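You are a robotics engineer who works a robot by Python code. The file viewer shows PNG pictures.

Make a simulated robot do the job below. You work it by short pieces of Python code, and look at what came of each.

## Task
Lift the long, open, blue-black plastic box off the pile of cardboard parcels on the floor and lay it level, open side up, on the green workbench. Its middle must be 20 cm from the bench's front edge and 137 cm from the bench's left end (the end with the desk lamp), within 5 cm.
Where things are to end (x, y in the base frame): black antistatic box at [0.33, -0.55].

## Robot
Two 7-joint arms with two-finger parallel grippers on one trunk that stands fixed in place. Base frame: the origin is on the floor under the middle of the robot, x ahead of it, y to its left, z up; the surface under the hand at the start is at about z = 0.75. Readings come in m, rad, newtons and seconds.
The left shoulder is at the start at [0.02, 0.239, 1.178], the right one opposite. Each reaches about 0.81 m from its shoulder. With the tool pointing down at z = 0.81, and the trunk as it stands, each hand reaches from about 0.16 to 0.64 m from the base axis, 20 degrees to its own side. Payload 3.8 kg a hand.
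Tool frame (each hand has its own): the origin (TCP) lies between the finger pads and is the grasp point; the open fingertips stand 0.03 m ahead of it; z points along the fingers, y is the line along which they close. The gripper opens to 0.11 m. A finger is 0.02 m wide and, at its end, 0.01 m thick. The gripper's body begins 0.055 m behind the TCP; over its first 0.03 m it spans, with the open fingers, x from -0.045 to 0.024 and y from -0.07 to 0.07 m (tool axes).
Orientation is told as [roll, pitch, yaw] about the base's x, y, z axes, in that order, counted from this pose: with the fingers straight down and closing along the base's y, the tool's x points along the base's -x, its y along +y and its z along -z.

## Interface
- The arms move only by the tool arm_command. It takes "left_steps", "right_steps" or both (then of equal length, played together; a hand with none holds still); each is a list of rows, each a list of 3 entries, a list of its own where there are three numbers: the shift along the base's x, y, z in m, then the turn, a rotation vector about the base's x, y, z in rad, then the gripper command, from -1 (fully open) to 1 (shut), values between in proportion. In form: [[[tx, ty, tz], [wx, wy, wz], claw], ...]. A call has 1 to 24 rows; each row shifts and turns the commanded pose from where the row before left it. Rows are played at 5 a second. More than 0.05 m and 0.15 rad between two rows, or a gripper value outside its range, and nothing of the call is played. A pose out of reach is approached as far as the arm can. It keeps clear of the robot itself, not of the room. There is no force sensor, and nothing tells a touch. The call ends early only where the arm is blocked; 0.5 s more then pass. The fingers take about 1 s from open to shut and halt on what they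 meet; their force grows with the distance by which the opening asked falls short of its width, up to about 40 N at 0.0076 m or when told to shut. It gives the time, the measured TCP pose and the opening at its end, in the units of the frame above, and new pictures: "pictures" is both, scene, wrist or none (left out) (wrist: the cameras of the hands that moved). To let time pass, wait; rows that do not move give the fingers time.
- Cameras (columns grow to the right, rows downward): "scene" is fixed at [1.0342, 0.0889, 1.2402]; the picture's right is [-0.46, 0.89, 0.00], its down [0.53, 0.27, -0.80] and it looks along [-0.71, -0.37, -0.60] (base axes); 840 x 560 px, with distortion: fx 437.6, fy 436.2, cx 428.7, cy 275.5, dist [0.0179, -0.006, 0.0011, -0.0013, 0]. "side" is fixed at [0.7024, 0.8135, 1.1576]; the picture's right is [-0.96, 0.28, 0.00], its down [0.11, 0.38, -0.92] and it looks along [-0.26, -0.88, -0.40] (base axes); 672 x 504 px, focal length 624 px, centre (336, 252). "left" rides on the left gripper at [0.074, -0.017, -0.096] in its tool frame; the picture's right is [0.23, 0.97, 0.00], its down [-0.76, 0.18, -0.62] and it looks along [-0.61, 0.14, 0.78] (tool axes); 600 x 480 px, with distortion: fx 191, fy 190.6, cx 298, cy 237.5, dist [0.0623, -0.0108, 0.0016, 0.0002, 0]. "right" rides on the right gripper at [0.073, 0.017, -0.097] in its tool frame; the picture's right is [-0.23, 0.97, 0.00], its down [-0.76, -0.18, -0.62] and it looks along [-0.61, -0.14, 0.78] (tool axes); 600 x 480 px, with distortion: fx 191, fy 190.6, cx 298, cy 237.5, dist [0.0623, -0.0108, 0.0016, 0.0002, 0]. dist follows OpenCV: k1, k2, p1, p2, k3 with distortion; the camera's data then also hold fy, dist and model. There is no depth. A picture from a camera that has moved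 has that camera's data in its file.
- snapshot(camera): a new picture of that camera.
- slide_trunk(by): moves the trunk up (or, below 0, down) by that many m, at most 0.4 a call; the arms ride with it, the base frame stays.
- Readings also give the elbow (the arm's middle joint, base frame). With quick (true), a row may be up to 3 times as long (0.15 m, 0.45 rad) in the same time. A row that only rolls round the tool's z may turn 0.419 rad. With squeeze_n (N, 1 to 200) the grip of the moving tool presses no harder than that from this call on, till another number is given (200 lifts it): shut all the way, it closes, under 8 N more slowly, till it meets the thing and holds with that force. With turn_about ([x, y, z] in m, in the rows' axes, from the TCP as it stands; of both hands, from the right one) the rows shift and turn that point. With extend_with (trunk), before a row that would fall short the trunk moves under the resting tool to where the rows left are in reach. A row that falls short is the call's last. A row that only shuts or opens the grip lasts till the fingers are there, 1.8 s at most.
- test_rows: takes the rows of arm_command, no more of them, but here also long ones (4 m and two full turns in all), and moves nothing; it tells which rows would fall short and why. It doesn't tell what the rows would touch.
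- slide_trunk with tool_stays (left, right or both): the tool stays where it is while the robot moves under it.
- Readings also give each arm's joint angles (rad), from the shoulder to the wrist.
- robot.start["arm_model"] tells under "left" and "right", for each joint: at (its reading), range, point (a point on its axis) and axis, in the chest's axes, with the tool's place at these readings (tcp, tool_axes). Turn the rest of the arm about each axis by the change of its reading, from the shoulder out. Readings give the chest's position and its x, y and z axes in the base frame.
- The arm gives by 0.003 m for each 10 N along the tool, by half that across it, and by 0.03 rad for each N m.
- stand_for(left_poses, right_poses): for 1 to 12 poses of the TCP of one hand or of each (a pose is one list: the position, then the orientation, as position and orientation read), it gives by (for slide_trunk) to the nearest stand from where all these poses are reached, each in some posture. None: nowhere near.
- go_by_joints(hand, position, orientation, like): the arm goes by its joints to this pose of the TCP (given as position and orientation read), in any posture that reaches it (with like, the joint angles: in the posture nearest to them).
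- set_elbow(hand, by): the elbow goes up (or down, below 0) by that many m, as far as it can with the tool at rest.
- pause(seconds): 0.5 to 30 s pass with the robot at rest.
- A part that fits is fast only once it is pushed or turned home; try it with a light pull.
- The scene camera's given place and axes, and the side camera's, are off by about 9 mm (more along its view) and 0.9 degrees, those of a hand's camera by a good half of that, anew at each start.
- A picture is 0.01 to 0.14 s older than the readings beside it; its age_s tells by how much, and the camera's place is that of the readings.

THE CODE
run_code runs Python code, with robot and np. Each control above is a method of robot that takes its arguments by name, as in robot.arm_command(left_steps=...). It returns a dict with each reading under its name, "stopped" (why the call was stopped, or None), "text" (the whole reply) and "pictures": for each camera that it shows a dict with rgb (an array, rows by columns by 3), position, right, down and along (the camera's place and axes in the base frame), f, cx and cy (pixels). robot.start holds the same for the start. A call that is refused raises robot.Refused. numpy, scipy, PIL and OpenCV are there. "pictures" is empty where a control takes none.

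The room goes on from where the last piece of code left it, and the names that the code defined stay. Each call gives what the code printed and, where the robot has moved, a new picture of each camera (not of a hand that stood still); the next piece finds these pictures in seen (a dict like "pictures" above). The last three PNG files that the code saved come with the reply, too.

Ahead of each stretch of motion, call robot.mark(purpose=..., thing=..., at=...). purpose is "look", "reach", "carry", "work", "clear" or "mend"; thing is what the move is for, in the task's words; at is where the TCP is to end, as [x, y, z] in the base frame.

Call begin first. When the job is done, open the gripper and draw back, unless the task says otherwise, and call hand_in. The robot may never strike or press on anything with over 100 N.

Request:
begin()

```text
The code runs in /workdir/runs/start0.
time_s: 0.0
left_position: [0.4462, -0.045, 1.074]
left_orientation: [-0.001, 0.0, 0.001]
left_gripper_width: 0.1101
left_joint angles: [1.489, 0.017, -1.175, 1.365, 1.4, -1.937, 1.299]
left_elbow: [0.3418, 0.2171, 1.1622]
right_position: [0.3399, -0.428, 1.0197]
right_orientation: [-0.001, 0.001, -0.002]
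right_gripper_width: 0.1103
right_joint angles: [-0.206, 1.963, 0.054, 2.049, 1.848, -1.255, 0.487]
right_elbow: [0.0746, -0.5356, 1.2918]
trunk travel left (down, up): [-0.275, 0.295]
chest position: [0.0002, 0.0013, 1.1772]
chest axes: [[1.0, -0.0004, 0.0], [0.0004, 1.0, 0.0], [0.0, 0.0, 1.0]]
at 0 s; pictures: scene, right, left, side
```

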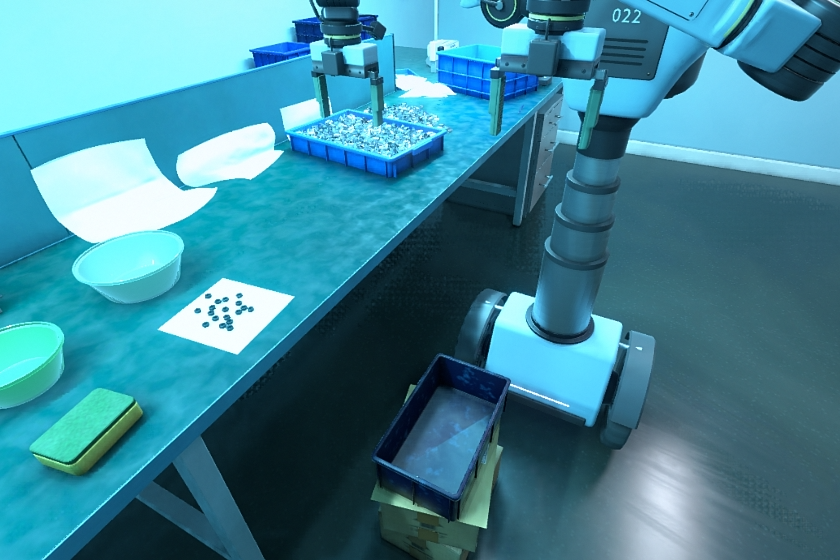

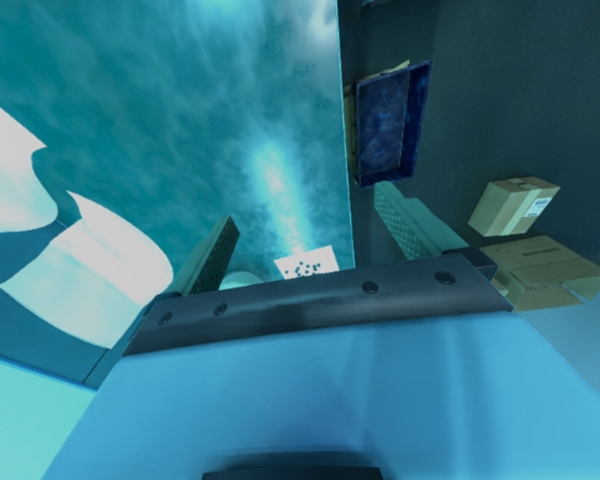

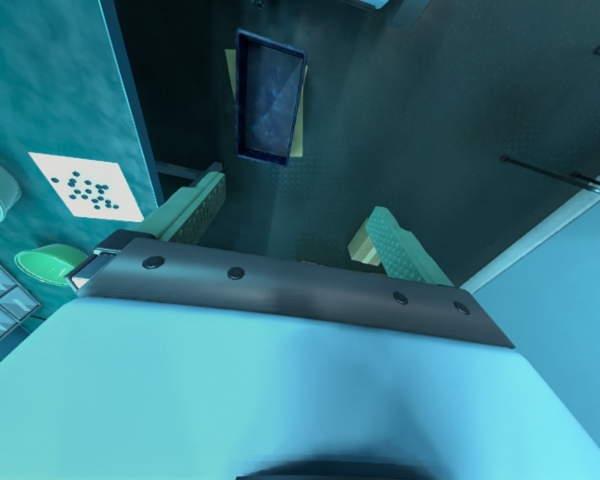

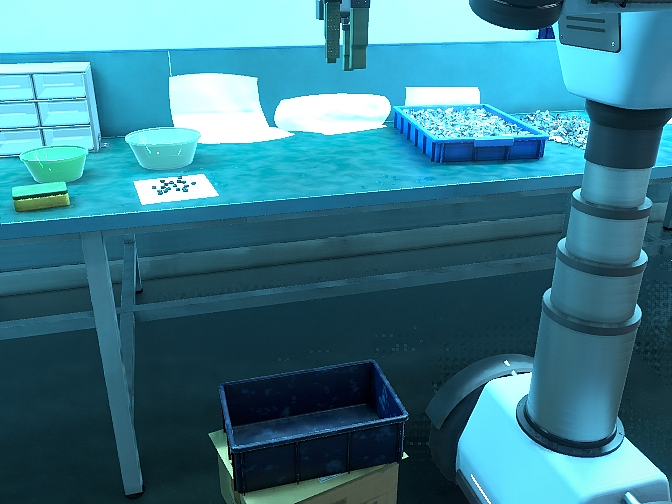

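```python
import cv2, json
from PIL import Image
S=robot.start
print(S.keys())
for k,v in S['pictures'].items():
    print(k,{a:(b if a!='rgb' else b.shape) for a,b in v.items()})
print(S['arm_model'])
P0=S['pictures']
def crop(p,box,sc,name,gamma=1.0):
    im=p['rgb'][box[1]:box[3],box[0]:box[2]]
    im=cv2.resize(im,None,fx=sc,fy=sc,interpolation=cv2.INTER_CUBIC)
    im=(255*(im/255.)**gamma).astype(np.uint8).copy()
    for x in range((box[0]//20+1)*20,box[2],20):
        X=int((x-box[0]+.5)*sc); cv2.line(im,(X,0),(X,8),(255,255,0),1); cv2.putText(im,str(x),(X-12,20),0,.4,(255,255,0),1)
    for y in range((box[1]//20+1)*20,box[3],20):
        Y=int((y-box[1]+.5)*sc); cv2.line(im,(0,Y),(8,Y),(255,255,0),1); cv2.putText(im,str(y),(10,Y+4),0,.4,(255,255,0),1)
    Image.fromarray(im).save(name)
crop(P0['scene'],(350,340,530,560),5,'a.png',.6)
crop(P0['side'],(195,340,435,504),5,'b.png',.6)
crop(P0['left'],(210,10,330,180),6,'c.png',.6)
```

```text
dict_keys(['stopped', 'text', 'time_s', 'left_position', 'left_orientation', 'left_gripper_width', 'left_joint angles', 'left_elbow', 'right_position', 'right_orientation', 'right_gripper_width', 'right_joint angles', 'right_elbow', 'trunk travel left (down, up)', 'chest position', 'chest axes', 'pictures', 'arm_model'])
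scene {'position': array([1.0342, 0.0889, 1.2402]), 'right': array([-0.4574,  0.8893,  0.    ]), 'down': array([ 0.53  ,  0.2726, -0.803 ]), 'along': array([-0.7141, -0.3673, -0.596 ]), 'f': 437.6, 'cx': 428.7, 'cy': 275.5, 'fy': 436.2, 'dist': array([ 0.0179, -0.006 ,  0.0011, -0.0013,  0.    ]), 'model': 'radial', 'age_s': 0.11, 'rgb': (560, 840, 3)}
right {'position': array([ 0.2677, -0.4109,  1.1169]), 'right': array([ 0.2294,  0.9733, -0.001 ]), 'down': array([ 0.7606, -0.1787,  0.6242]), 'along': array([ 0.6074, -0.1439, -0.7813]), 'f': 191.0, 'cx': 298.0, 'cy': 237.5, 'fy': 190.6, 'dist': array([ 0.0623, -0.0108,  0.0016,  0.0002,  0.    ]), 'model': 'radial', 'age_s': 0.042, 'rgb': (480, 600, 3)}
left {'position': array([ 0.3708, -0.0614,  1.1704]), 'right': array([-2.269e-01,  9.739e-01, -7.000e-04]), 'down': array([0.7617, 0.1779, 0.623 ]), 'along': array([ 0.6068,  0.1407, -0.7822]), 'f': 191.0, 'cx': 298.0, 'cy': 237.5, 'fy': 190.6, 'dist': array([ 0.0623, -0.0108,  0.0016,  0.0002,  0.    ]), 'model': 'radial', 'age_s': 0.045, 'rgb': (480, 600, 3)}
side {'position': array([0.7024, 0.8135, 1.1576]), 'right': array([-0.9601,  0.2795,  0.    ]), 'down': array([ 0.1112,  0.3818, -0.9175]), 'along': array([-0.2564, -0.8809, -0.3977]), 'f': 623.6, 'cx': 336.0, 'cy': 252.0, 'age_s': 0.098, 'rgb': (504, 672, 3)}
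{'left': {'at': [1.48824, 0.0171, -1.17478, 1.36397, 1.39958, -1.93714, 1.2994], 'range': [[-1.15192, 2.96706], [-0.40143, 2.56563], [-2.56563, 2.56563], [0.03491, 2.51327], [-2.86234, 2.86234], [-2.00713, 2.00713], [-3.00197, 3.00197]], 'point': [[0.02, 0.1698, 0.0], [0.02, 0.2388, 0.0], [0.1164, 0.2405, -0.008], [0.3427, 0.217, -0.0152], [0.3951, 0.1375, 0.0142], [0.4459, -0.0445, 0.0866], [0.4459, -0.0445, 0.0316]], 'axis': [[0.0, -1.0, 0.0], [0.0824, 0.0, 0.9966], [-0.9965, -0.0171, 0.0824], [-0.0694, -0.3857, -0.92], [-0.2511, 0.8993, -0.358], [-0.9632, -0.2688, 0.0003], [0.0003, -0.0001, 1.0]], 'slides': [False, False, False, False, False, False, False], 'tcp': [0.4459, -0.0445, -0.1034], 'tool_axes': [[-1.0, -0.0007, 0.0003], [-0.0007, 1.0, 0.0001], [-0.0003, 0.0001, -1.0]]}, 'right': {'at': [-0.20647, 1.9628, 0.05358, 2.04954, 1.84778, -1.25454, 0.48764], 'range': [[-1.15192, 2.96706], [-0.40143, 2.56563], [-2.56563, 2.56563], [0.03491, 2.51327], [-2.86234, 2.86234], [-2.00713, 2.00713], [-3.00197, 3.00197]], 'point': [[0.02, -0.1698, 0.0], [0.02, -0.2388, 0.0], [0.0276, -0.3282, 0.0362], [0.0745, -0.5361, 0.116], [0.17, -0.5179, 0.094], [0.3401, -0.428, 0.0311], [0.3401, -0.428, -0.0239]], 'axis': [[0.0, -1.0, 0.0], [-0.9788, 0.0, 0.2049], [0.0783, -0.9241, 0.374], [0.1366, 0.3815, 0.9142], [0.8404, 0.4439, -0.3109], [0.467, -0.8842, 0.0002], [0.0002, -0.0001, -1.0]], 'slides': [False, False, False, False, False, False, False], 'tcp': [0.3401, -0.4281, -0.1589], 'tool_axes': [[-1.0, 0.0016, -0.0002], [0.0016, 1.0, -0.0001], [0.0002, -0.0001, -1.0]]}}
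at 0 s; pictures: a.png, b.png, c.png
```

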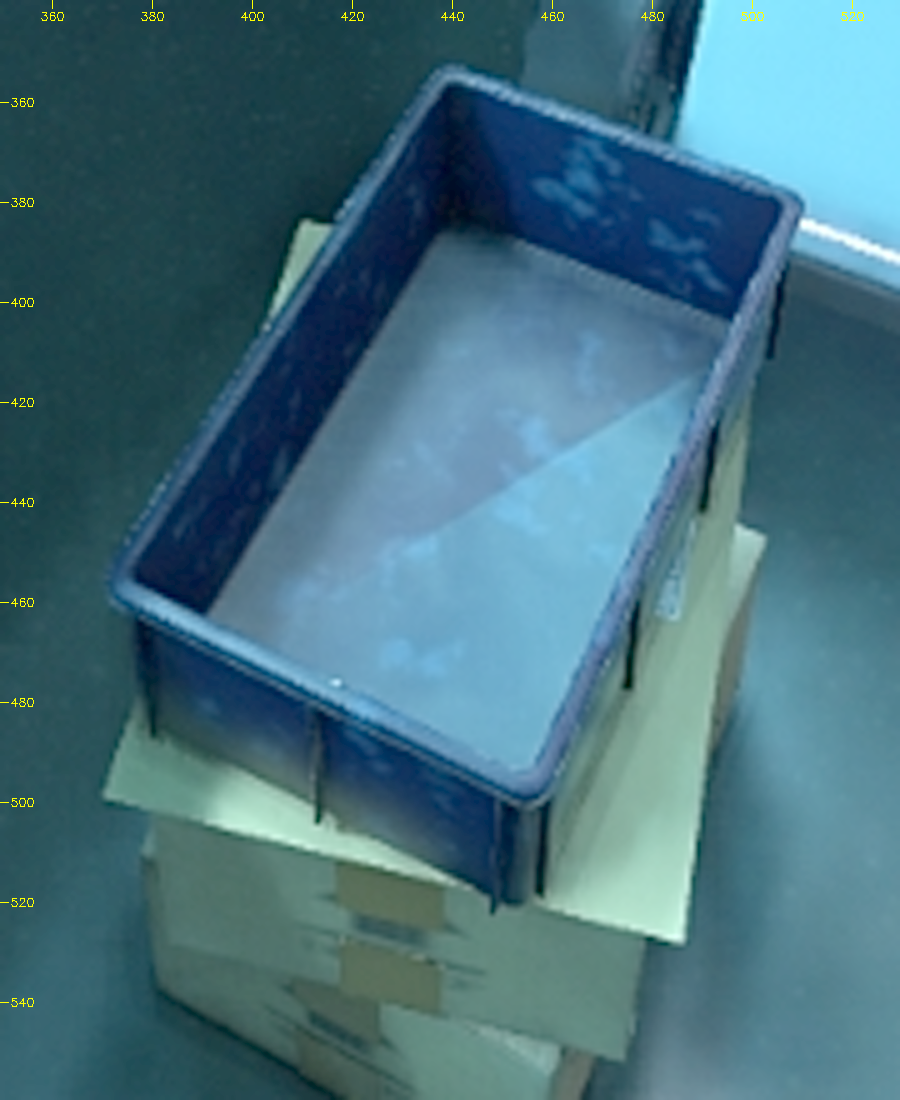

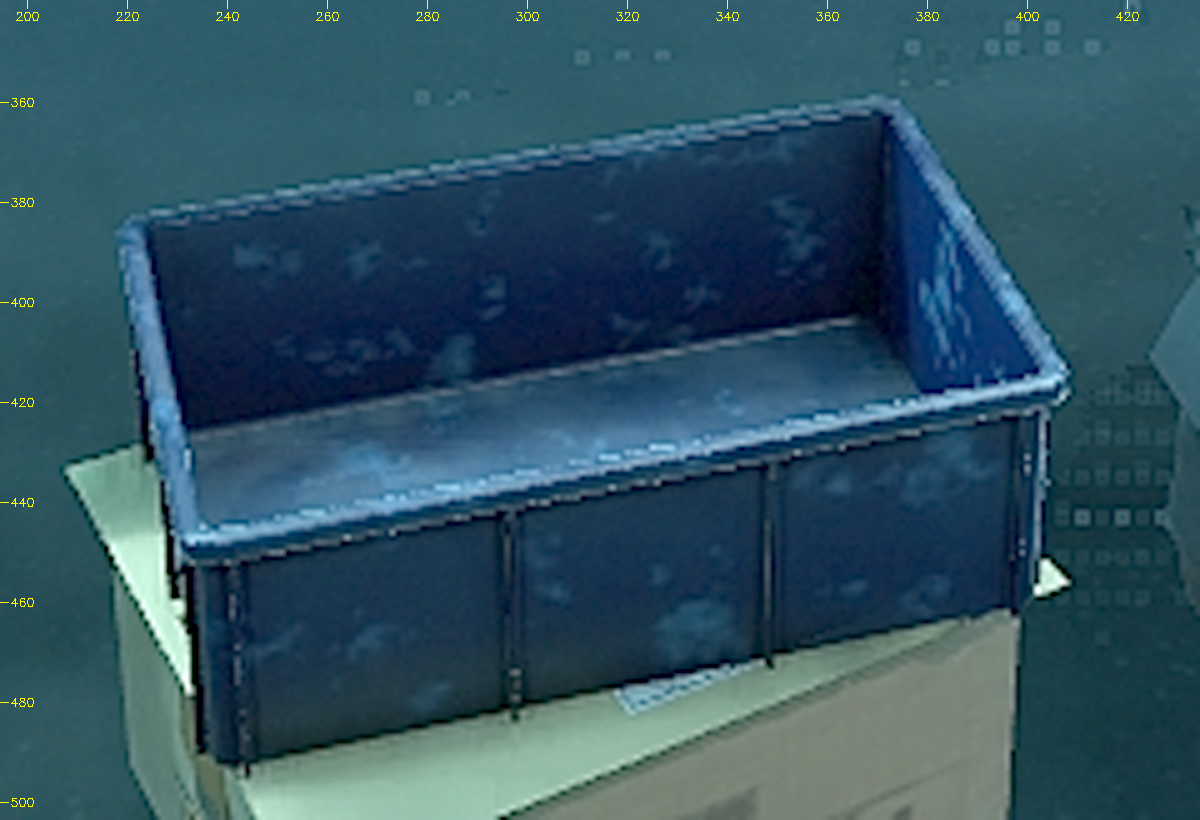

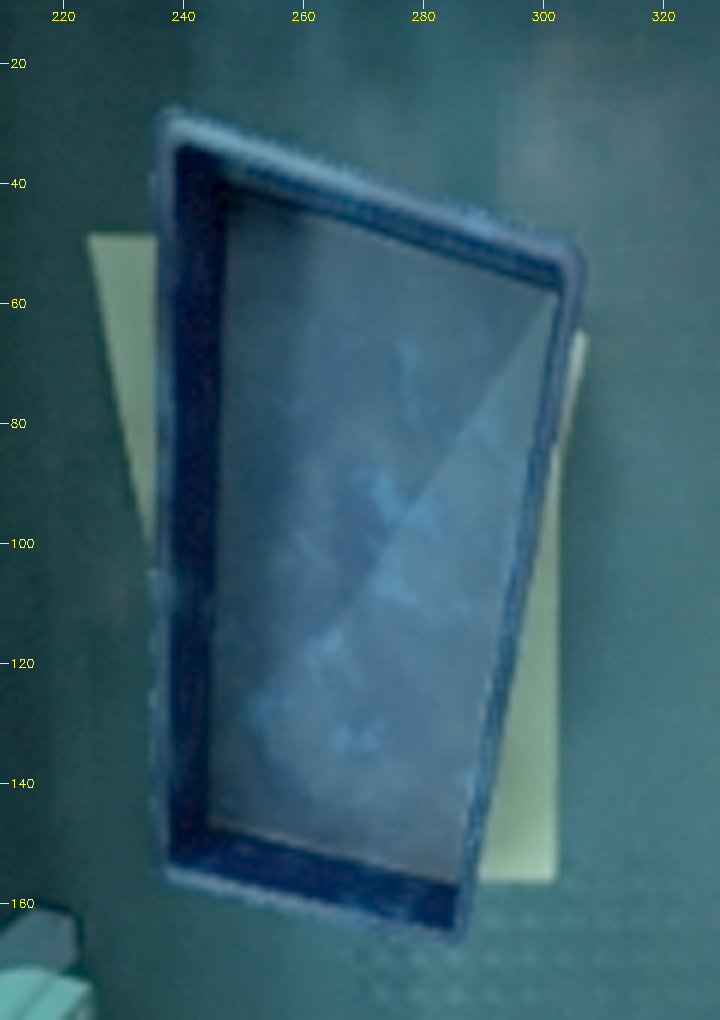

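```python
crop(P0['right'],(335,45,445,200),6,'c.png',.6)
from scipy.optimize import least_squares
from scipy.spatial.transform import Rotation as Rot
def Kd(p):
    return np.array([[p['f'],0,p['cx']],[0,p.get('fy',p['f']),p['cy']],[0,0,1.]]), np.array(p.get('dist',np.zeros(5)),float)
def Rm(p): return np.array([p['right'],p['down'],p['along']],float)
def ray(p,uv):
    K,d=Kd(p)
    x=cv2.undistortPointsIter(np.array([[uv]],float),K,d,None,None,(3,100,1e-9))[0,0]
    v=Rm(p).T@np.array([x[0],x[1],1]); return np.array(p['position'],float),v/np.linalg.norm(v)
def proj(p,X):
    K,d=Kd(p); X=np.atleast_2d(X)
    c=(X-np.array(p['position']))@Rm(p).T
    return cv2.projectPoints(c.astype(float),np.zeros(3),np.zeros(3),K,d)[0][:,0]
def onz(p,uv,z):
    o,v=ray(p,uv); return o+v*(z-o[2])/v[2]
def tri(obs):
    A=np.zeros((3,3));b=np.zeros(3)
    for p,uv in obs:
        o,v=ray(p,uv);M=np.eye(3)-np.outer(v,v);A+=M;b+=M@o
    X=np.linalg.solve(A,b)
    return X,[np.round(proj(p,X)[0]-uv,1) for p,uv in obs]
# rim corners (outer top): A near-robot/right, B near-robot/left, C far/left, D far/right
sc={'A':(439,353),'B':(509.5,379.5),'C':(456.5,498),'D':(372,457)}
sd={'A':(373,359.7),'B':(408,415),'C':(231,447.5),'D':(219,384)}
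lf={'A':(236.5,27.5),'B':(306.5,50.5),'C':(287,166),'D':(236,156)}
for k in 'ABCD':
    print(k,tri([(P0['scene'],sc[k]),(P0['side'],sd[k])]),tri([(P0['scene'],sc[k]),(P0['side'],sd[k]),(P0['left'],lf[k])]))
print('bench edge')
for uv in [(43,560),(200,418),(400,232),(560,85)]: print(onz(P0['scene'],uv,.75))
for uv in [(0,226),(300,200),(570,176)]: print(onz(P0['side'],uv,.75))
for uv in [(337,0),(346,140),(354,265)]: print(onz(P0['right'],uv,.75))
for uv in [(98,0),(130,110),(155,205)]: print(onz(P0['left'],uv,.75))
```

```text
A (array([ 0.31544125, -0.24975855,  0.41040477]), [array([ 0.4, -3. ]), array([-2.2,  3. ])]) (array([ 0.31188441, -0.2481441 ,  0.40888912]), [array([ 1.5, -3.3]), array([-0.4,  3.7]), array([-1.9,  2.2])])
B (array([ 0.31254126, -0.06030191,  0.40705698]), [array([ 0.3, -3.3]), array([-2.6,  3.4])]) (array([ 0.3092686 , -0.05796349,  0.40662041]), [array([ 1.6, -3.7]), array([-0.5,  4. ]), array([-2.1,  2.1])])
C (array([ 0.6415302 , -0.05399542,  0.41902246]), [array([ 0.2, -2.5]), array([-1.9,  1.8])]) (array([ 0.6339539 , -0.0536544 ,  0.41102036]), [array([ 1.8, -3.9]), array([2.8, 4.8]), array([-2.2,  2.6])])
D (array([ 0.64272089, -0.23985103,  0.42139965]), [array([ 0.5, -3.7]), array([-2.6,  2.5])]) (array([ 0.63747767, -0.24291201,  0.41393142]), [array([ 1. , -4.4]), array([0.1, 4.3]), array([-1. ,  1.7])])
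bench edge
[ 1.04362195 -0.33609156  0.75      ]
[ 0.85919571 -0.33475646  0.75      ]
[ 0.33397853 -0.34130382  0.75      ]
[-1.12172965 -0.34880816  0.75      ]
[ 0.99300406 -0.37423338  0.75      ]
[ 0.43559265 -0.36525807  0.75      ]
[-0.19614692 -0.35926533  0.75      ]
[ 0.20910264 -0.34968601  0.75      ]
[ 0.36182576 -0.34845022  0.75      ]
[ 0.68270953 -0.35054097  0.75      ]
[ 0.35583307 -0.34366593  0.75      ]
[ 0.48185452 -0.3418684   0.75      ]
[ 0.67707443 -0.34469566  0.75      ]
at 0 s; pictures: c.png
```

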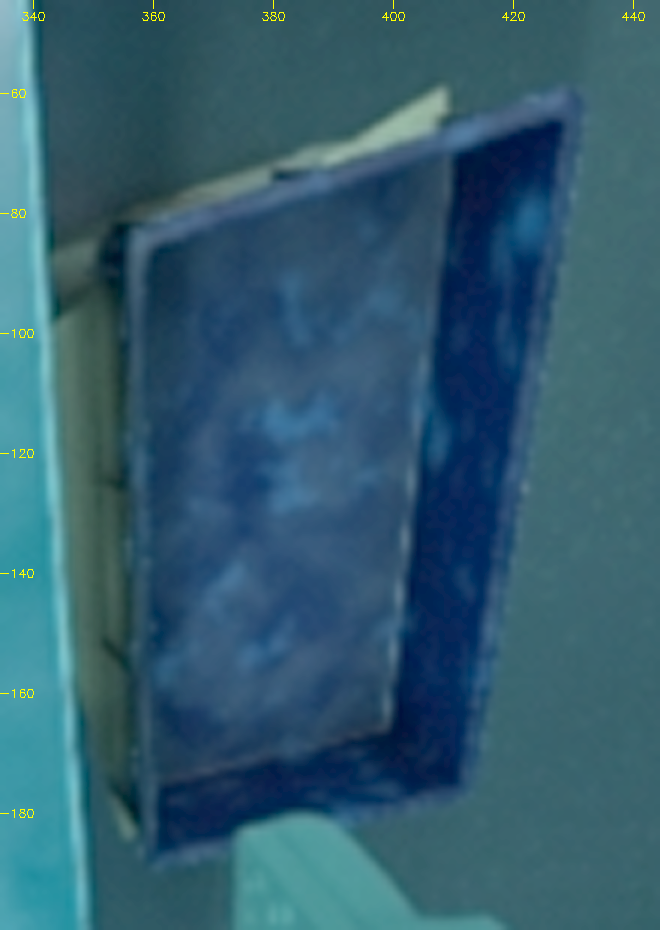

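```python
rt={'A':(356.3,82.5),'B':(431,59),'C':(412.5,177),'D':(358.5,189)}
cams=['scene','side','left','right']
def adj(p,d):
    q=dict(p);R=Rot.from_rotvec(d[3:]).as_matrix()
    q['position']=np.array(p['position'])+d[:3]
    for k in('right','down','along'): q[k]=R@np.array(p[k])
    return q
def corners(b):
    cx,cy,z,yaw,L,W=b[:6];c,s=np.cos(yaw),np.sin(yaw)
    return {k:np.array([cx+c*a*L/2-s*e*W/2,cy+s*a*L/2+c*e*W/2,z]) for k,(a,e) in dict(A=(-1,-1),B=(-1,1),C=(1,1),D=(1,-1)).items()}
obs=dict(scene=sc,side=sd,left=lf,right=rt)
edge=dict(scene=[(43,560),(200,418),(400,232),(560,85)],side=[(0,226),(300,200),(570,176)],right=[(339,48),(346,150),(354,265)],left=[(98,0),(130,110),(155,205)])
def res(x):
    r=[];C=corners(x[:6])
    for i,c in enumerate(cams):
        d=x[8+6*i:14+6*i];q=adj(P0[c],d);s=1 if i<2 else .55
        r+=list(d[:3]/(.006*s))+list(d[3:]/(.009*s))
        for k,uv in obs[c].items(): r+=list((proj(q,C[k])[0]-uv)/.8)
    return np.array(r)
x0=np.r_[.475,-.15,.41,0,.325,.19,0,0,np.zeros(24)]
f=least_squares(res,x0);print(f.x[:6].round(4),f.cost); print(f.x[8:].reshape(4,6).round(4))
Q={c:adj(P0[c],f.x[8+6*i:14+6*i]) for i,c in enumerate(cams)}
for c in cams: print(c,[onz(Q[c],uv,.75).round(3) for uv in edge[c]])
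print('bottom of rib at C', tri([(Q['scene'],(457.5,518.5)),(Q['side'],(243.5,494))]))
print('inner floor corner A', tri([(Q['scene'],(439,385)),(Q['side'],(369,403)),(Q['left'],(247.5,41))]))
print('paper corners')
for a,b in [((293,296),(219,196)),((237,354),(142,205)),((158,329),(134,181)),((223,278),(203,174))]: print(tri([(Q['scene'],a),(Q['side'],b)]))
crop(P0['scene'],(150,70,470,230),4,'a.png',.8)
crop(P0['side'],(260,70,600,210),4,'b.png',.8)
```

```text
[ 0.4709 -0.1511  0.4011  0.0066  0.327   0.1921] 8.513528610346848
[[ 0.0033  0.0009  0.0049 -0.0007  0.0046 -0.005 ]
 [-0.0023 -0.0009 -0.0069  0.0096  0.0062  0.0051]
 [ 0.0012 -0.0016  0.0005 -0.0023 -0.0024 -0.0035]
 [-0.0015  0.0016  0.0001  0.0025  0.0024  0.0039]]
scene [array([ 1.043, -0.34 ,  0.75 ]), array([ 0.856, -0.339,  0.75 ]), array([ 0.321, -0.345,  0.75 ]), array([-1.191, -0.351,  0.75 ])]
side [array([ 0.98 , -0.313,  0.75 ]), array([ 0.447, -0.317,  0.75 ]), array([-0.168, -0.325,  0.75 ])]
left [array([ 0.357, -0.347,  0.75 ]), array([ 0.483, -0.346,  0.75 ]), array([ 0.68, -0.35,  0.75])]
right [array([ 0.247, -0.348,  0.75 ]), array([ 0.375, -0.347,  0.75 ]), array([ 0.679, -0.347,  0.75 ])]
bottom of rib at C (array([ 0.61896248, -0.05363889,  0.29220327]), [array([-0. ,  0.2]), array([ 0.1, -0.1])])
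inner floor corner A (array([ 0.31868937, -0.241303  ,  0.29222681]), [array([ 0.3, -0.7]), array([-1.1,  0.7]), array([-0. , -0.5])])
paper corners
(array([ 0.59407939, -0.41252948,  0.73968057]), [array([-0. ,  0.2]), array([ 0.1, -0.1])])
(array([ 0.74492829, -0.39271315,  0.74015923]), [array([-0., -0.]), array([-0.,  0.])])
(array([ 0.76175153, -0.55151043,  0.74127019]), [array([ 0.1, -0.5]), array([-0.3,  0.3])])
(array([ 0.61305185, -0.56657183,  0.74209999]), [array([ 0. , -0.1]), array([-0.1,  0.1])])
at 0 s; pictures: a.png, b.png
```

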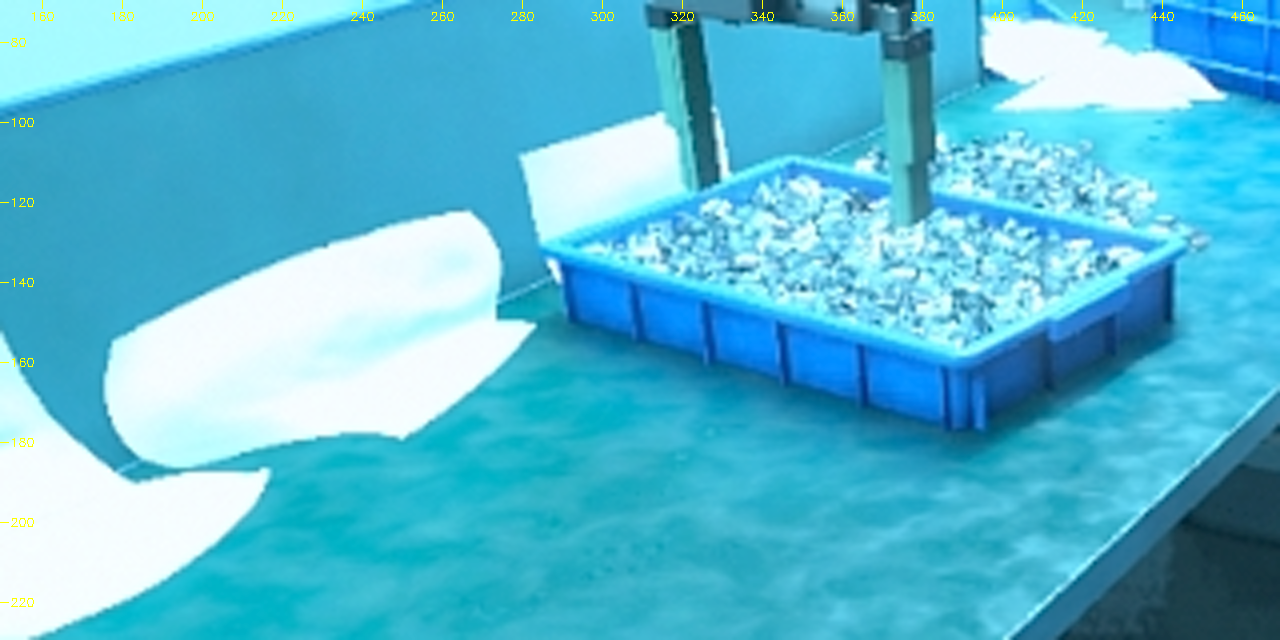

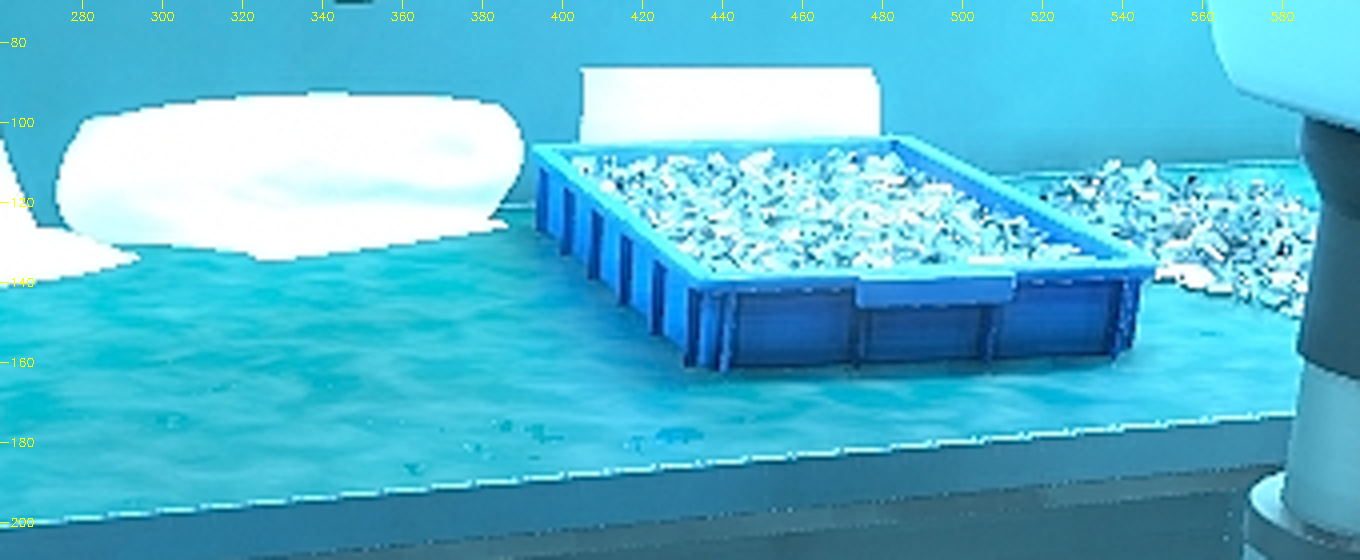

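```python
crop(P0['left'],(10,135,170,240),6,'a.png',1)
crop(P0['right'],(260,230,370,295),8,'b.png',1)
crop(P0['side'],(110,160,250,230),8,'c.png',1)
for n,a,b in [('tray near bottom',(390,177),(437,162)),('tray far bottom',(292,149),(395,128)),('tray near top',(391,159),(435,139)),('tray far top',(284.5,131),(392,105.5))]: print(n,tri([(Q['scene'],a),(Q['side'],b)]))
print(onz(Q['scene'],(250,179),.745),onz(Q['scene'],(283,150),.745),onz(Q['scene'],(217,187),.745))
```

```text
tray near bottom (array([ 0.06069776, -0.52689754,  0.74247275]), [array([ 0. , -0.1]), array([-0.1,  0.1])])
tray far bottom (array([ 0.02031413, -0.91302893,  0.74127666]), [array([-0. ,  0.8]), array([ 0.3, -0.7])])
tray near top (array([ 0.0785965 , -0.50935359,  0.80398046]), [array([-0., -0.]), array([-0. ,  0.1])])
tray far top (array([ 0.03281118, -0.9163626 ,  0.80463754]), [array([ 0. , -0.2]), array([-0.1,  0.2])])
[ 0.25374381 -0.8564765   0.745     ] [ 0.04238456 -0.92908705  0.745     ] [ 0.33148216 -0.89502735  0.745     ]
at 0 s; pictures: a.png, b.png, c.png
```

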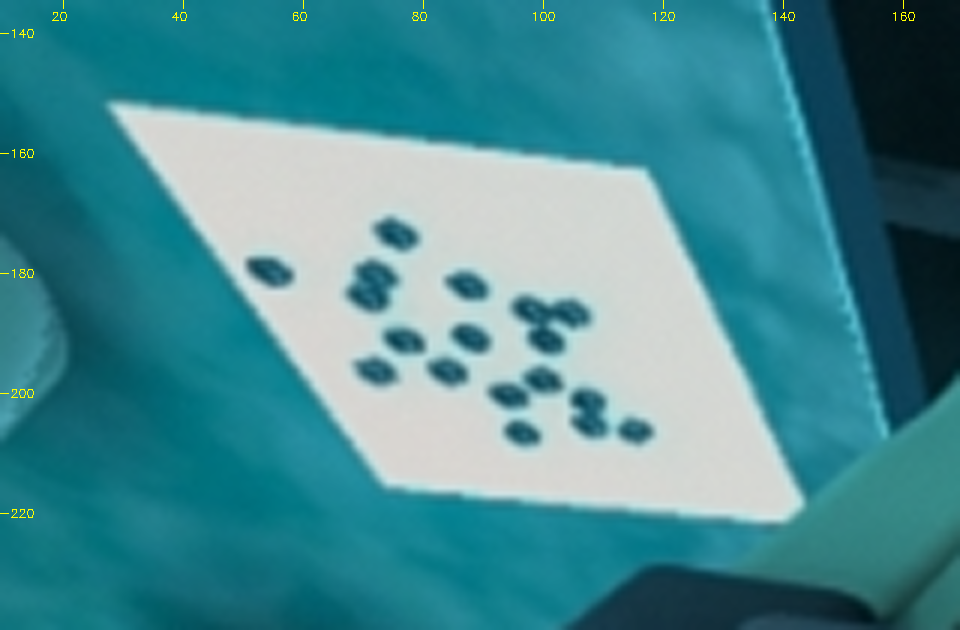

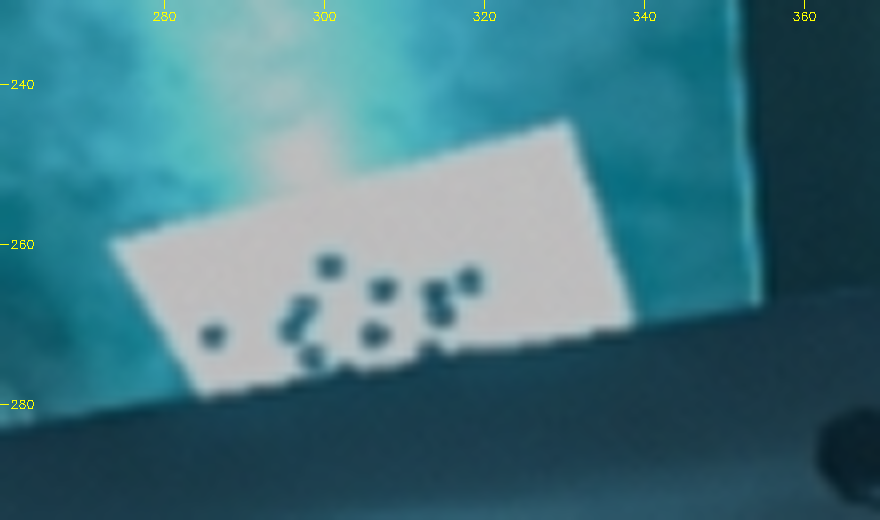

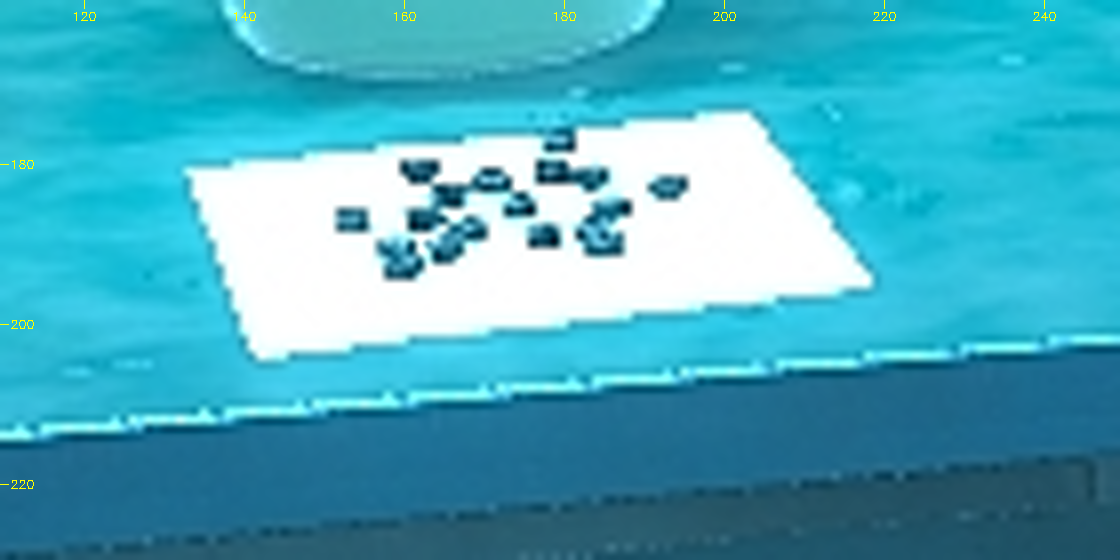

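```python
pap={0:dict(scene=(293.5,296),side=(219,195.3),left=(117.5,162.7),right=(330.7,244.5)),
     1:dict(scene=(237,354),side=(141.3,204.6)),
     2:dict(scene=(158,329),side=(132.5,180.6),left=(73.5,215.5)),
     3:dict(scene=(223,278),side=(203.2,173.3),left=(27,151.3),right=(272.7,259.7))}
edge2=dict(side=[(112,213.8),(180,208),(248,202.2),(560,173.3)],left=[(137,136),(157,206)],right=[(351,232),(354.3,266),(339,48)])
def res2(x):
    r=list(res(x[:32]));zb=x[6];ye=x[7]
    q={c:adj(P0[c],x[8+6*i:14+6*i]) for i,c in enumerate(cams)}
    for j,o in pap.items():
        X=np.r_[x[32+2*j:34+2*j],zb+.001]
        for c,uv in o.items(): r+=list((proj(q[c],X)[0]-uv)/.7)
    for c,l in edge2.items():
        for uv in l:
            X=onz(q[c],uv,zb); r.append((X[1]-ye-x[40]*(X[0]-.4))/.003)
    return np.array(r)
x0=np.r_[f.x,.594,-.412,.745,-.393,.762,-.55,.613,-.567,0];x0[6]=.745;x0[7]=-.35
g=least_squares(res2,x0);print(g.x[:8].round(4),g.x[40],g.cost)
cov=np.linalg.inv(g.jac.T@g.jac);print(np.sqrt(np.diag(cov))[:8].round(4))
Q={c:adj(P0[c],g.x[8+6*i:14+6*i]) for i,c in enumerate(cams)}
print(g.x[8:32].reshape(4,6).round(4))
print('rib bottom',tri([(Q['scene'],(457.5,518.5)),(Q['side'],(243.5,494))]))
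print(robot.stand_for(right_poses=[[.471,-.058,.375,0,0,0],[.471,-.058,.9,0,0,0],[.33,-.457,.83,0,0,0]])['text'])
print(robot.stand_for(right_poses=[[.471,-.243,.375,0,0,0],[.471,-.243,.9,0,0,0],[.33,-.643,.83,0,0,0]])['text'])
r=robot.test_rows(right_steps=[[[.131,.185,-.1],[0,0,0],0]]);print(r)
```

```text
[ 0.4715 -0.1504  0.4017  0.0036  0.3264  0.1919  0.7449 -0.3491] 0.007273907529531389 14.758409463945423
[0.003  0.0031 0.005  0.004  0.002  0.0015 0.0035 0.0032]
[[-0.0001  0.0055  0.0032 -0.0077  0.0012 -0.0082]
 [-0.0028 -0.0014 -0.005   0.0101  0.0019  0.0029]
 [ 0.0025 -0.0009  0.0007 -0.0021 -0.0018 -0.0027]
 [-0.0016 -0.0003 -0.0001  0.0058  0.0025  0.0016]]
rib bottom (array([ 0.61997856, -0.05370318,  0.2932885 ]), [array([-0. ,  0.3]), array([ 0.2, -0.2])])
by: None
by: None
{'stopped': None, 'text': 'every row is in reach', 'every row is in reach': '', 'pictures': {}}
at 0 s; pictures: scene, side
```

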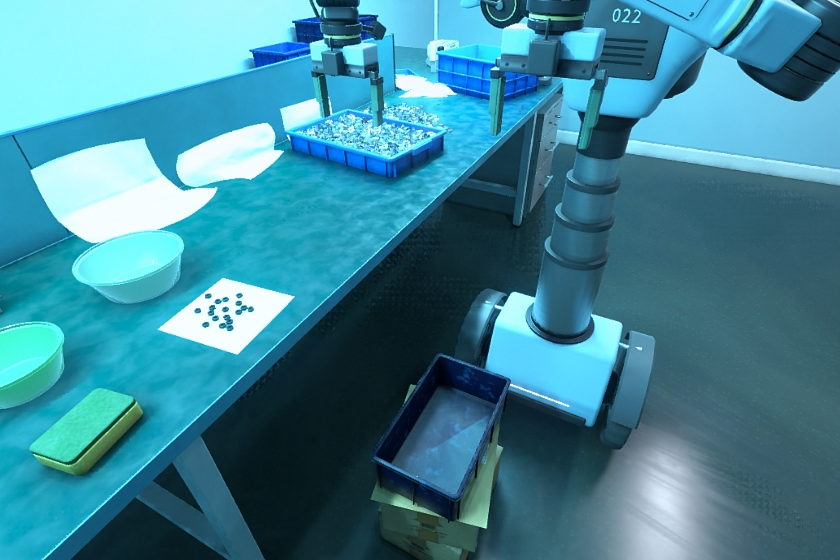

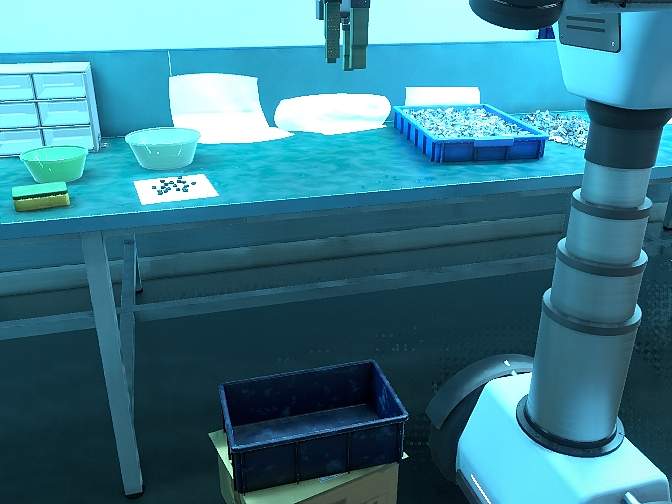

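```python
def path(pts,n,ramp=3):
    """smooth Bezier through control points, eased; returns n shifts"""
    pts=np.array(pts,float);t=np.linspace(0,1,400)
    c=np.repeat(pts[None],400,0)
    while c.shape[1]>1: c=c[:,:-1]*(1-t[:,None,None])+c[:,1:]*t[:,None,None]
    c=c[:,0];s=np.r_[0,np.cumsum(np.linalg.norm(np.diff(c,axis=0),axis=1))]
    w=np.array([min(1,(i+.7)/ramp,(n-i-.3)/ramp) for i in range(n)]);u=np.r_[0,np.cumsum(w)]/w.sum()*s[-1]
    p=np.stack([np.interp(u,s,c[:,k]) for k in range(3)],1)
    return np.diff(p,axis=0)
def rows(d,claw,rot=None):
    n=len(d);cl=np.broadcast_to(claw,(n,));L=np.linalg.norm(d,axis=1);L=L/L.sum()
    return [[list(map(float,d[i])),[0.,0.,0.] if rot is None else list(map(float,np.array(rot)*L[i])),float(cl[i])] for i in range(n)]
print(robot.stand_for(right_poses=[[.4715,-.058,.377,0,0,0],[.4715,-.058,.46,0,0,0]])['text'])
print(robot.stand_for(right_poses=[[.4715,-.058,.65,0,0,0],[.4715,-.058,.89,0,0,0],[.33,-.457,.89,0,0,0],[.33,-.457,.825,0,0,0]])['text'])
pr=np.array(S['right_position']);pl=np.array(S['left_position'])
dr=path([pr,[.43,-.16,.93],[.4715,-.058,.74]],15)
dl=path([pl,[.43,.20,1.074]],9,2);dl=np.r_[dl,np.zeros((6,3))]
R1=rows(dr,np.linspace(-.95,-.1,15),[.001,-.001,.005]);L1=rows(dl,-1)
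print(np.linalg.norm(dr,axis=1).round(3),np.linalg.norm(dl,axis=1).round(3))
print(robot.test_rows(right_steps=R1,left_steps=L1)['text'])
```

```text
by: None
by: None
[0.009 0.023 0.036 0.04  0.04  0.04  0.04  0.04  0.04  0.04  0.04  0.04
 0.036 0.023 0.009] [0.012 0.028 0.033 0.033 0.033 0.033 0.033 0.028 0.012 0.    0.    0.
 0.    0.    0.   ]
right hand would fall short: row 9, 10, 11, 12, 13, 14, 15 (row 9: joint 1, 2 at its end (1 is at the shoulder); short by 0.036 m and 0.0 rad; another posture of the arm reaches the last pose; with extend_with the robot looks for a place from which the rows are in reach)
at 0 s; pictures: scene, side
```

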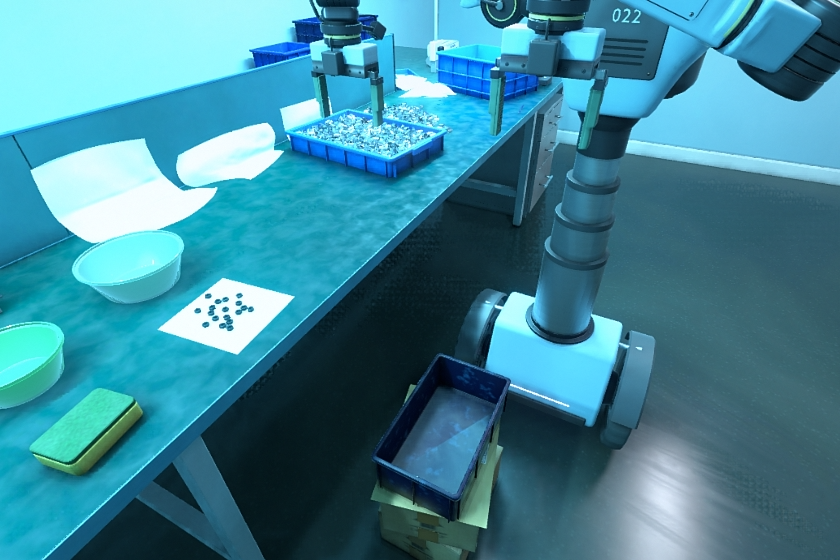

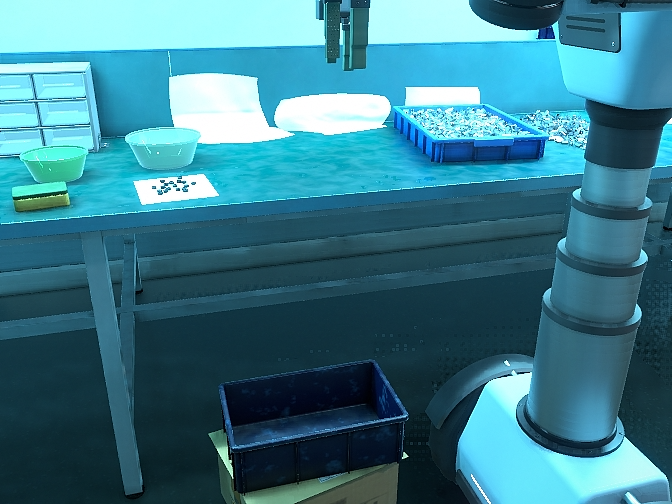

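```python
def fk(h,q):
    m=S['arm_model'][h];R=np.eye(3);t=np.zeros(3);pts=[]
    for i in range(7):
        p=np.array(m['point'][i]);a=np.array(m['axis'][i]);a=a/np.linalg.norm(a)
        pts.append(R@p+t)
        Ri=Rot.from_rotvec(a*(q[i]-m['at'][i])).as_matrix()
        t=t+R@(p-Ri@p);R=R@Ri
    return R@np.array(m['tcp'])+t,R@np.array(m['tool_axes']).T,np.array(pts)
Rdown=np.diag([-1.,1,-1])
def ik(h,p,R,q0,w=1e-3,qref=None):
    m=S['arm_model'][h];rg=np.array(m['range']);qref=q0 if qref is None else qref
    def r(q):
        a,b,_=fk(h,q);return np.r_[a-p,.3*Rot.from_matrix(b@R.T).as_rotvec(),w*(q-qref)]
    s=least_squares(r,np.clip(q0,rg[:,0]+1e-3,rg[:,1]-1e-3),bounds=(rg[:,0],rg[:,1]))
    return s.x,np.linalg.norm(s.fun[:6])
rng=np.random.default_rng(0);rg=np.array(S['arm_model']['right']['range'])
for tgt in ([.4715,-.058,.377],[.4715,-.243,.377]):
    print(tgt);out=[]
    for i in range(40):
        q,e=ik('right',np.array(tgt)-[0,0,.902],Rdown,rng.uniform(rg[:,0],rg[:,1]),1e-4)
        if e<1e-3: out.append((q,fk('right',q)[2][3]+[0,0,.902]))
    for q,e in sorted(out,key=lambda a:a[0][0]): print(q.round(2),e.round(3))
for p in ([.4715,-.058,.377],[.4715,-.058,.46],[.4715,-.243,.377],[.4715,-.243,.46],[.33,-.457,.825],[.4715,-.058,.65],[.4715,-.058,.89]):
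    print(p,robot.stand_for(right_poses=[p+[0,0,0]])['text'])
```

```text
[0.4715, -0.058, 0.377]
[ 0.51 -0.4   0.15  0.84 -0.43 -1.36  0.16] [ 0.192 -0.117  0.657]
[ 0.51 -0.27 -0.15  0.84 -0.16 -1.4   0.3 ] [ 0.198 -0.147  0.647]
[ 0.52 -0.26 -0.18  0.84 -0.14 -1.4   0.31] [ 0.198 -0.15   0.647]
[ 0.54 -0.18 -0.37  0.84  0.04 -1.4   0.4 ] [ 0.206 -0.17   0.646]
[ 0.61 -0.07 -0.68  0.84  0.33 -1.38  0.55] [ 0.222 -0.199  0.652]
[ 0.69  0.01 -0.93  0.84  0.56 -1.33  0.65] [ 0.238 -0.218  0.664]
[ 0.71  0.03 -1.    0.84  0.62 -1.31  0.68] [ 0.243 -0.222  0.668]
[ 0.76  0.05 -1.15  0.84  0.74 -1.27  0.74] [ 0.252 -0.229  0.677]
[ 0.88  0.09 -1.45  0.84 -2.14  1.17 -2.31] [ 0.272 -0.238  0.699]
[ 0.95  0.09 -1.61  0.84  1.13 -1.1   0.86] [ 0.282 -0.238  0.712]
[ 1.03  0.08 -1.8   0.84 -1.84  1.02 -2.24] [ 0.293 -0.236  0.729]
[ 1.08  0.06 -1.93  0.84  1.42 -0.97  0.91] [ 0.3   -0.232  0.74 ]
[ 1.08  0.06 -1.94  0.84 -1.71  0.96 -2.23] [ 0.301 -0.231  0.741]
[ 1.15  0.03 -2.12  0.84 -1.54  0.88 -2.22] [ 0.308 -0.223  0.756]
[ 1.28 -0.1  -2.57  0.84  2.1  -0.69  0.84] [ 0.319 -0.19   0.788]
[0.4715, -0.243, 0.377]
[ 0.42  0.05 -0.07  1.08  0.07 -1.49  0.04] [ 0.177 -0.253  0.619]
[ 0.42 -0.1   0.18  1.08 -0.16 -1.49 -0.12] [ 0.179 -0.214  0.621]
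[ 0.44 -0.17  0.31  1.08  2.86  1.47  2.95] [ 0.182 -0.195  0.625]
[ 0.45 -0.2   0.37  1.08 -0.33 -1.46 -0.23] [ 0.184 -0.187  0.628]
[ 0.46  0.22 -0.39  1.08  0.36 -1.45  0.23] [ 0.185 -0.299  0.63 ]
[ 0.48  0.27 -0.5   1.08  0.45 -1.43  0.29] [ 0.189 -0.313  0.636]
[ 0.52  0.33 -0.63  1.08  0.56 -1.39  0.35] [ 0.195 -0.328  0.645]
[ 0.61 -0.4   0.87  1.08  2.42  1.32  2.68] [ 0.21  -0.134  0.662]
[ 0.61 -0.4   0.87  1.08  2.42  1.32  2.68] [ 0.21  -0.134  0.662]
[ 0.61 -0.4   0.87  1.08  2.42  1.32  2.68] [ 0.21  -0.134  0.662]
[ 0.62  0.43 -0.9   1.08 -2.38  1.3  -2.67] [ 0.211 -0.352  0.666]
[ 0.73  0.49 -1.14  1.08  0.93 -1.21  0.55] [ 0.227 -0.365  0.687]
[ 1.11  0.5  -1.93  1.08  1.43 -0.88  0.71] [ 0.281 -0.368  0.76 ]
[ 1.18  0.47 -2.09  1.08 -1.59  0.8  -2.42] [ 0.291 -0.361  0.774]
[ 1.19  0.46 -2.11  1.08  1.57 -0.79  0.72] [ 0.293 -0.36   0.776]
[ 1.26 -0.4   2.28  1.08  1.44  0.71  2.41] [ 0.305 -0.134  0.79 ]
[ 1.26 -0.4   2.28  1.08  1.44  0.71  2.41] [ 0.305 -0.134  0.79 ]
[ 1.26  0.41 -2.29  1.08  1.72 -0.7   0.71] [ 0.304 -0.348  0.792]
[ 1.27  0.4  -2.31  1.08  1.74 -0.69  0.71] [ 0.306 -0.346  0.794]
[ 1.28  0.4  -2.32  1.08  1.74 -0.69  0.7 ] [ 0.306 -0.345  0.794]
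[ 1.28  0.4  -2.32  1.08 -1.39  0.68 -2.44] [ 0.306 -0.345  0.794]
[ 1.31  0.37 -2.4   1.08 -1.32  0.64 -2.45] [ 0.311 -0.338  0.801]
[ 1.31 -0.36  2.4   1.08  1.32  0.64  2.43] [ 0.313 -0.144  0.8  ]
[ 1.36 -0.29  2.57  1.08  1.13  0.56  2.49] [ 0.321 -0.161  0.812]
[ 1.36 -0.29  2.57  1.08 -2.01 -0.56 -0.66] [ 0.321 -0.161  0.812]
[ 1.36  0.31 -2.57  1.08 -1.13  0.56 -2.51] [ 0.32  -0.321  0.813]
[ 1.36  0.31 -2.57  1.08 -1.13  0.56 -2.51] [ 0.32  -0.321  0.813]
[0.4715, -0.058, 0.377] by: None
[0.4715, -0.058, 0.46] by: -0.2
[0.4715, -0.243, 0.377] by: None
[0.4715, -0.243, 0.46] by: -0.2
[0.33, -0.457, 0.825] by: 0.0
[0.4715, -0.058, 0.65] by: -0.1
[0.4715, -0.058, 0.89] by: 0.1
at 0 s; pictures: scene, side
```

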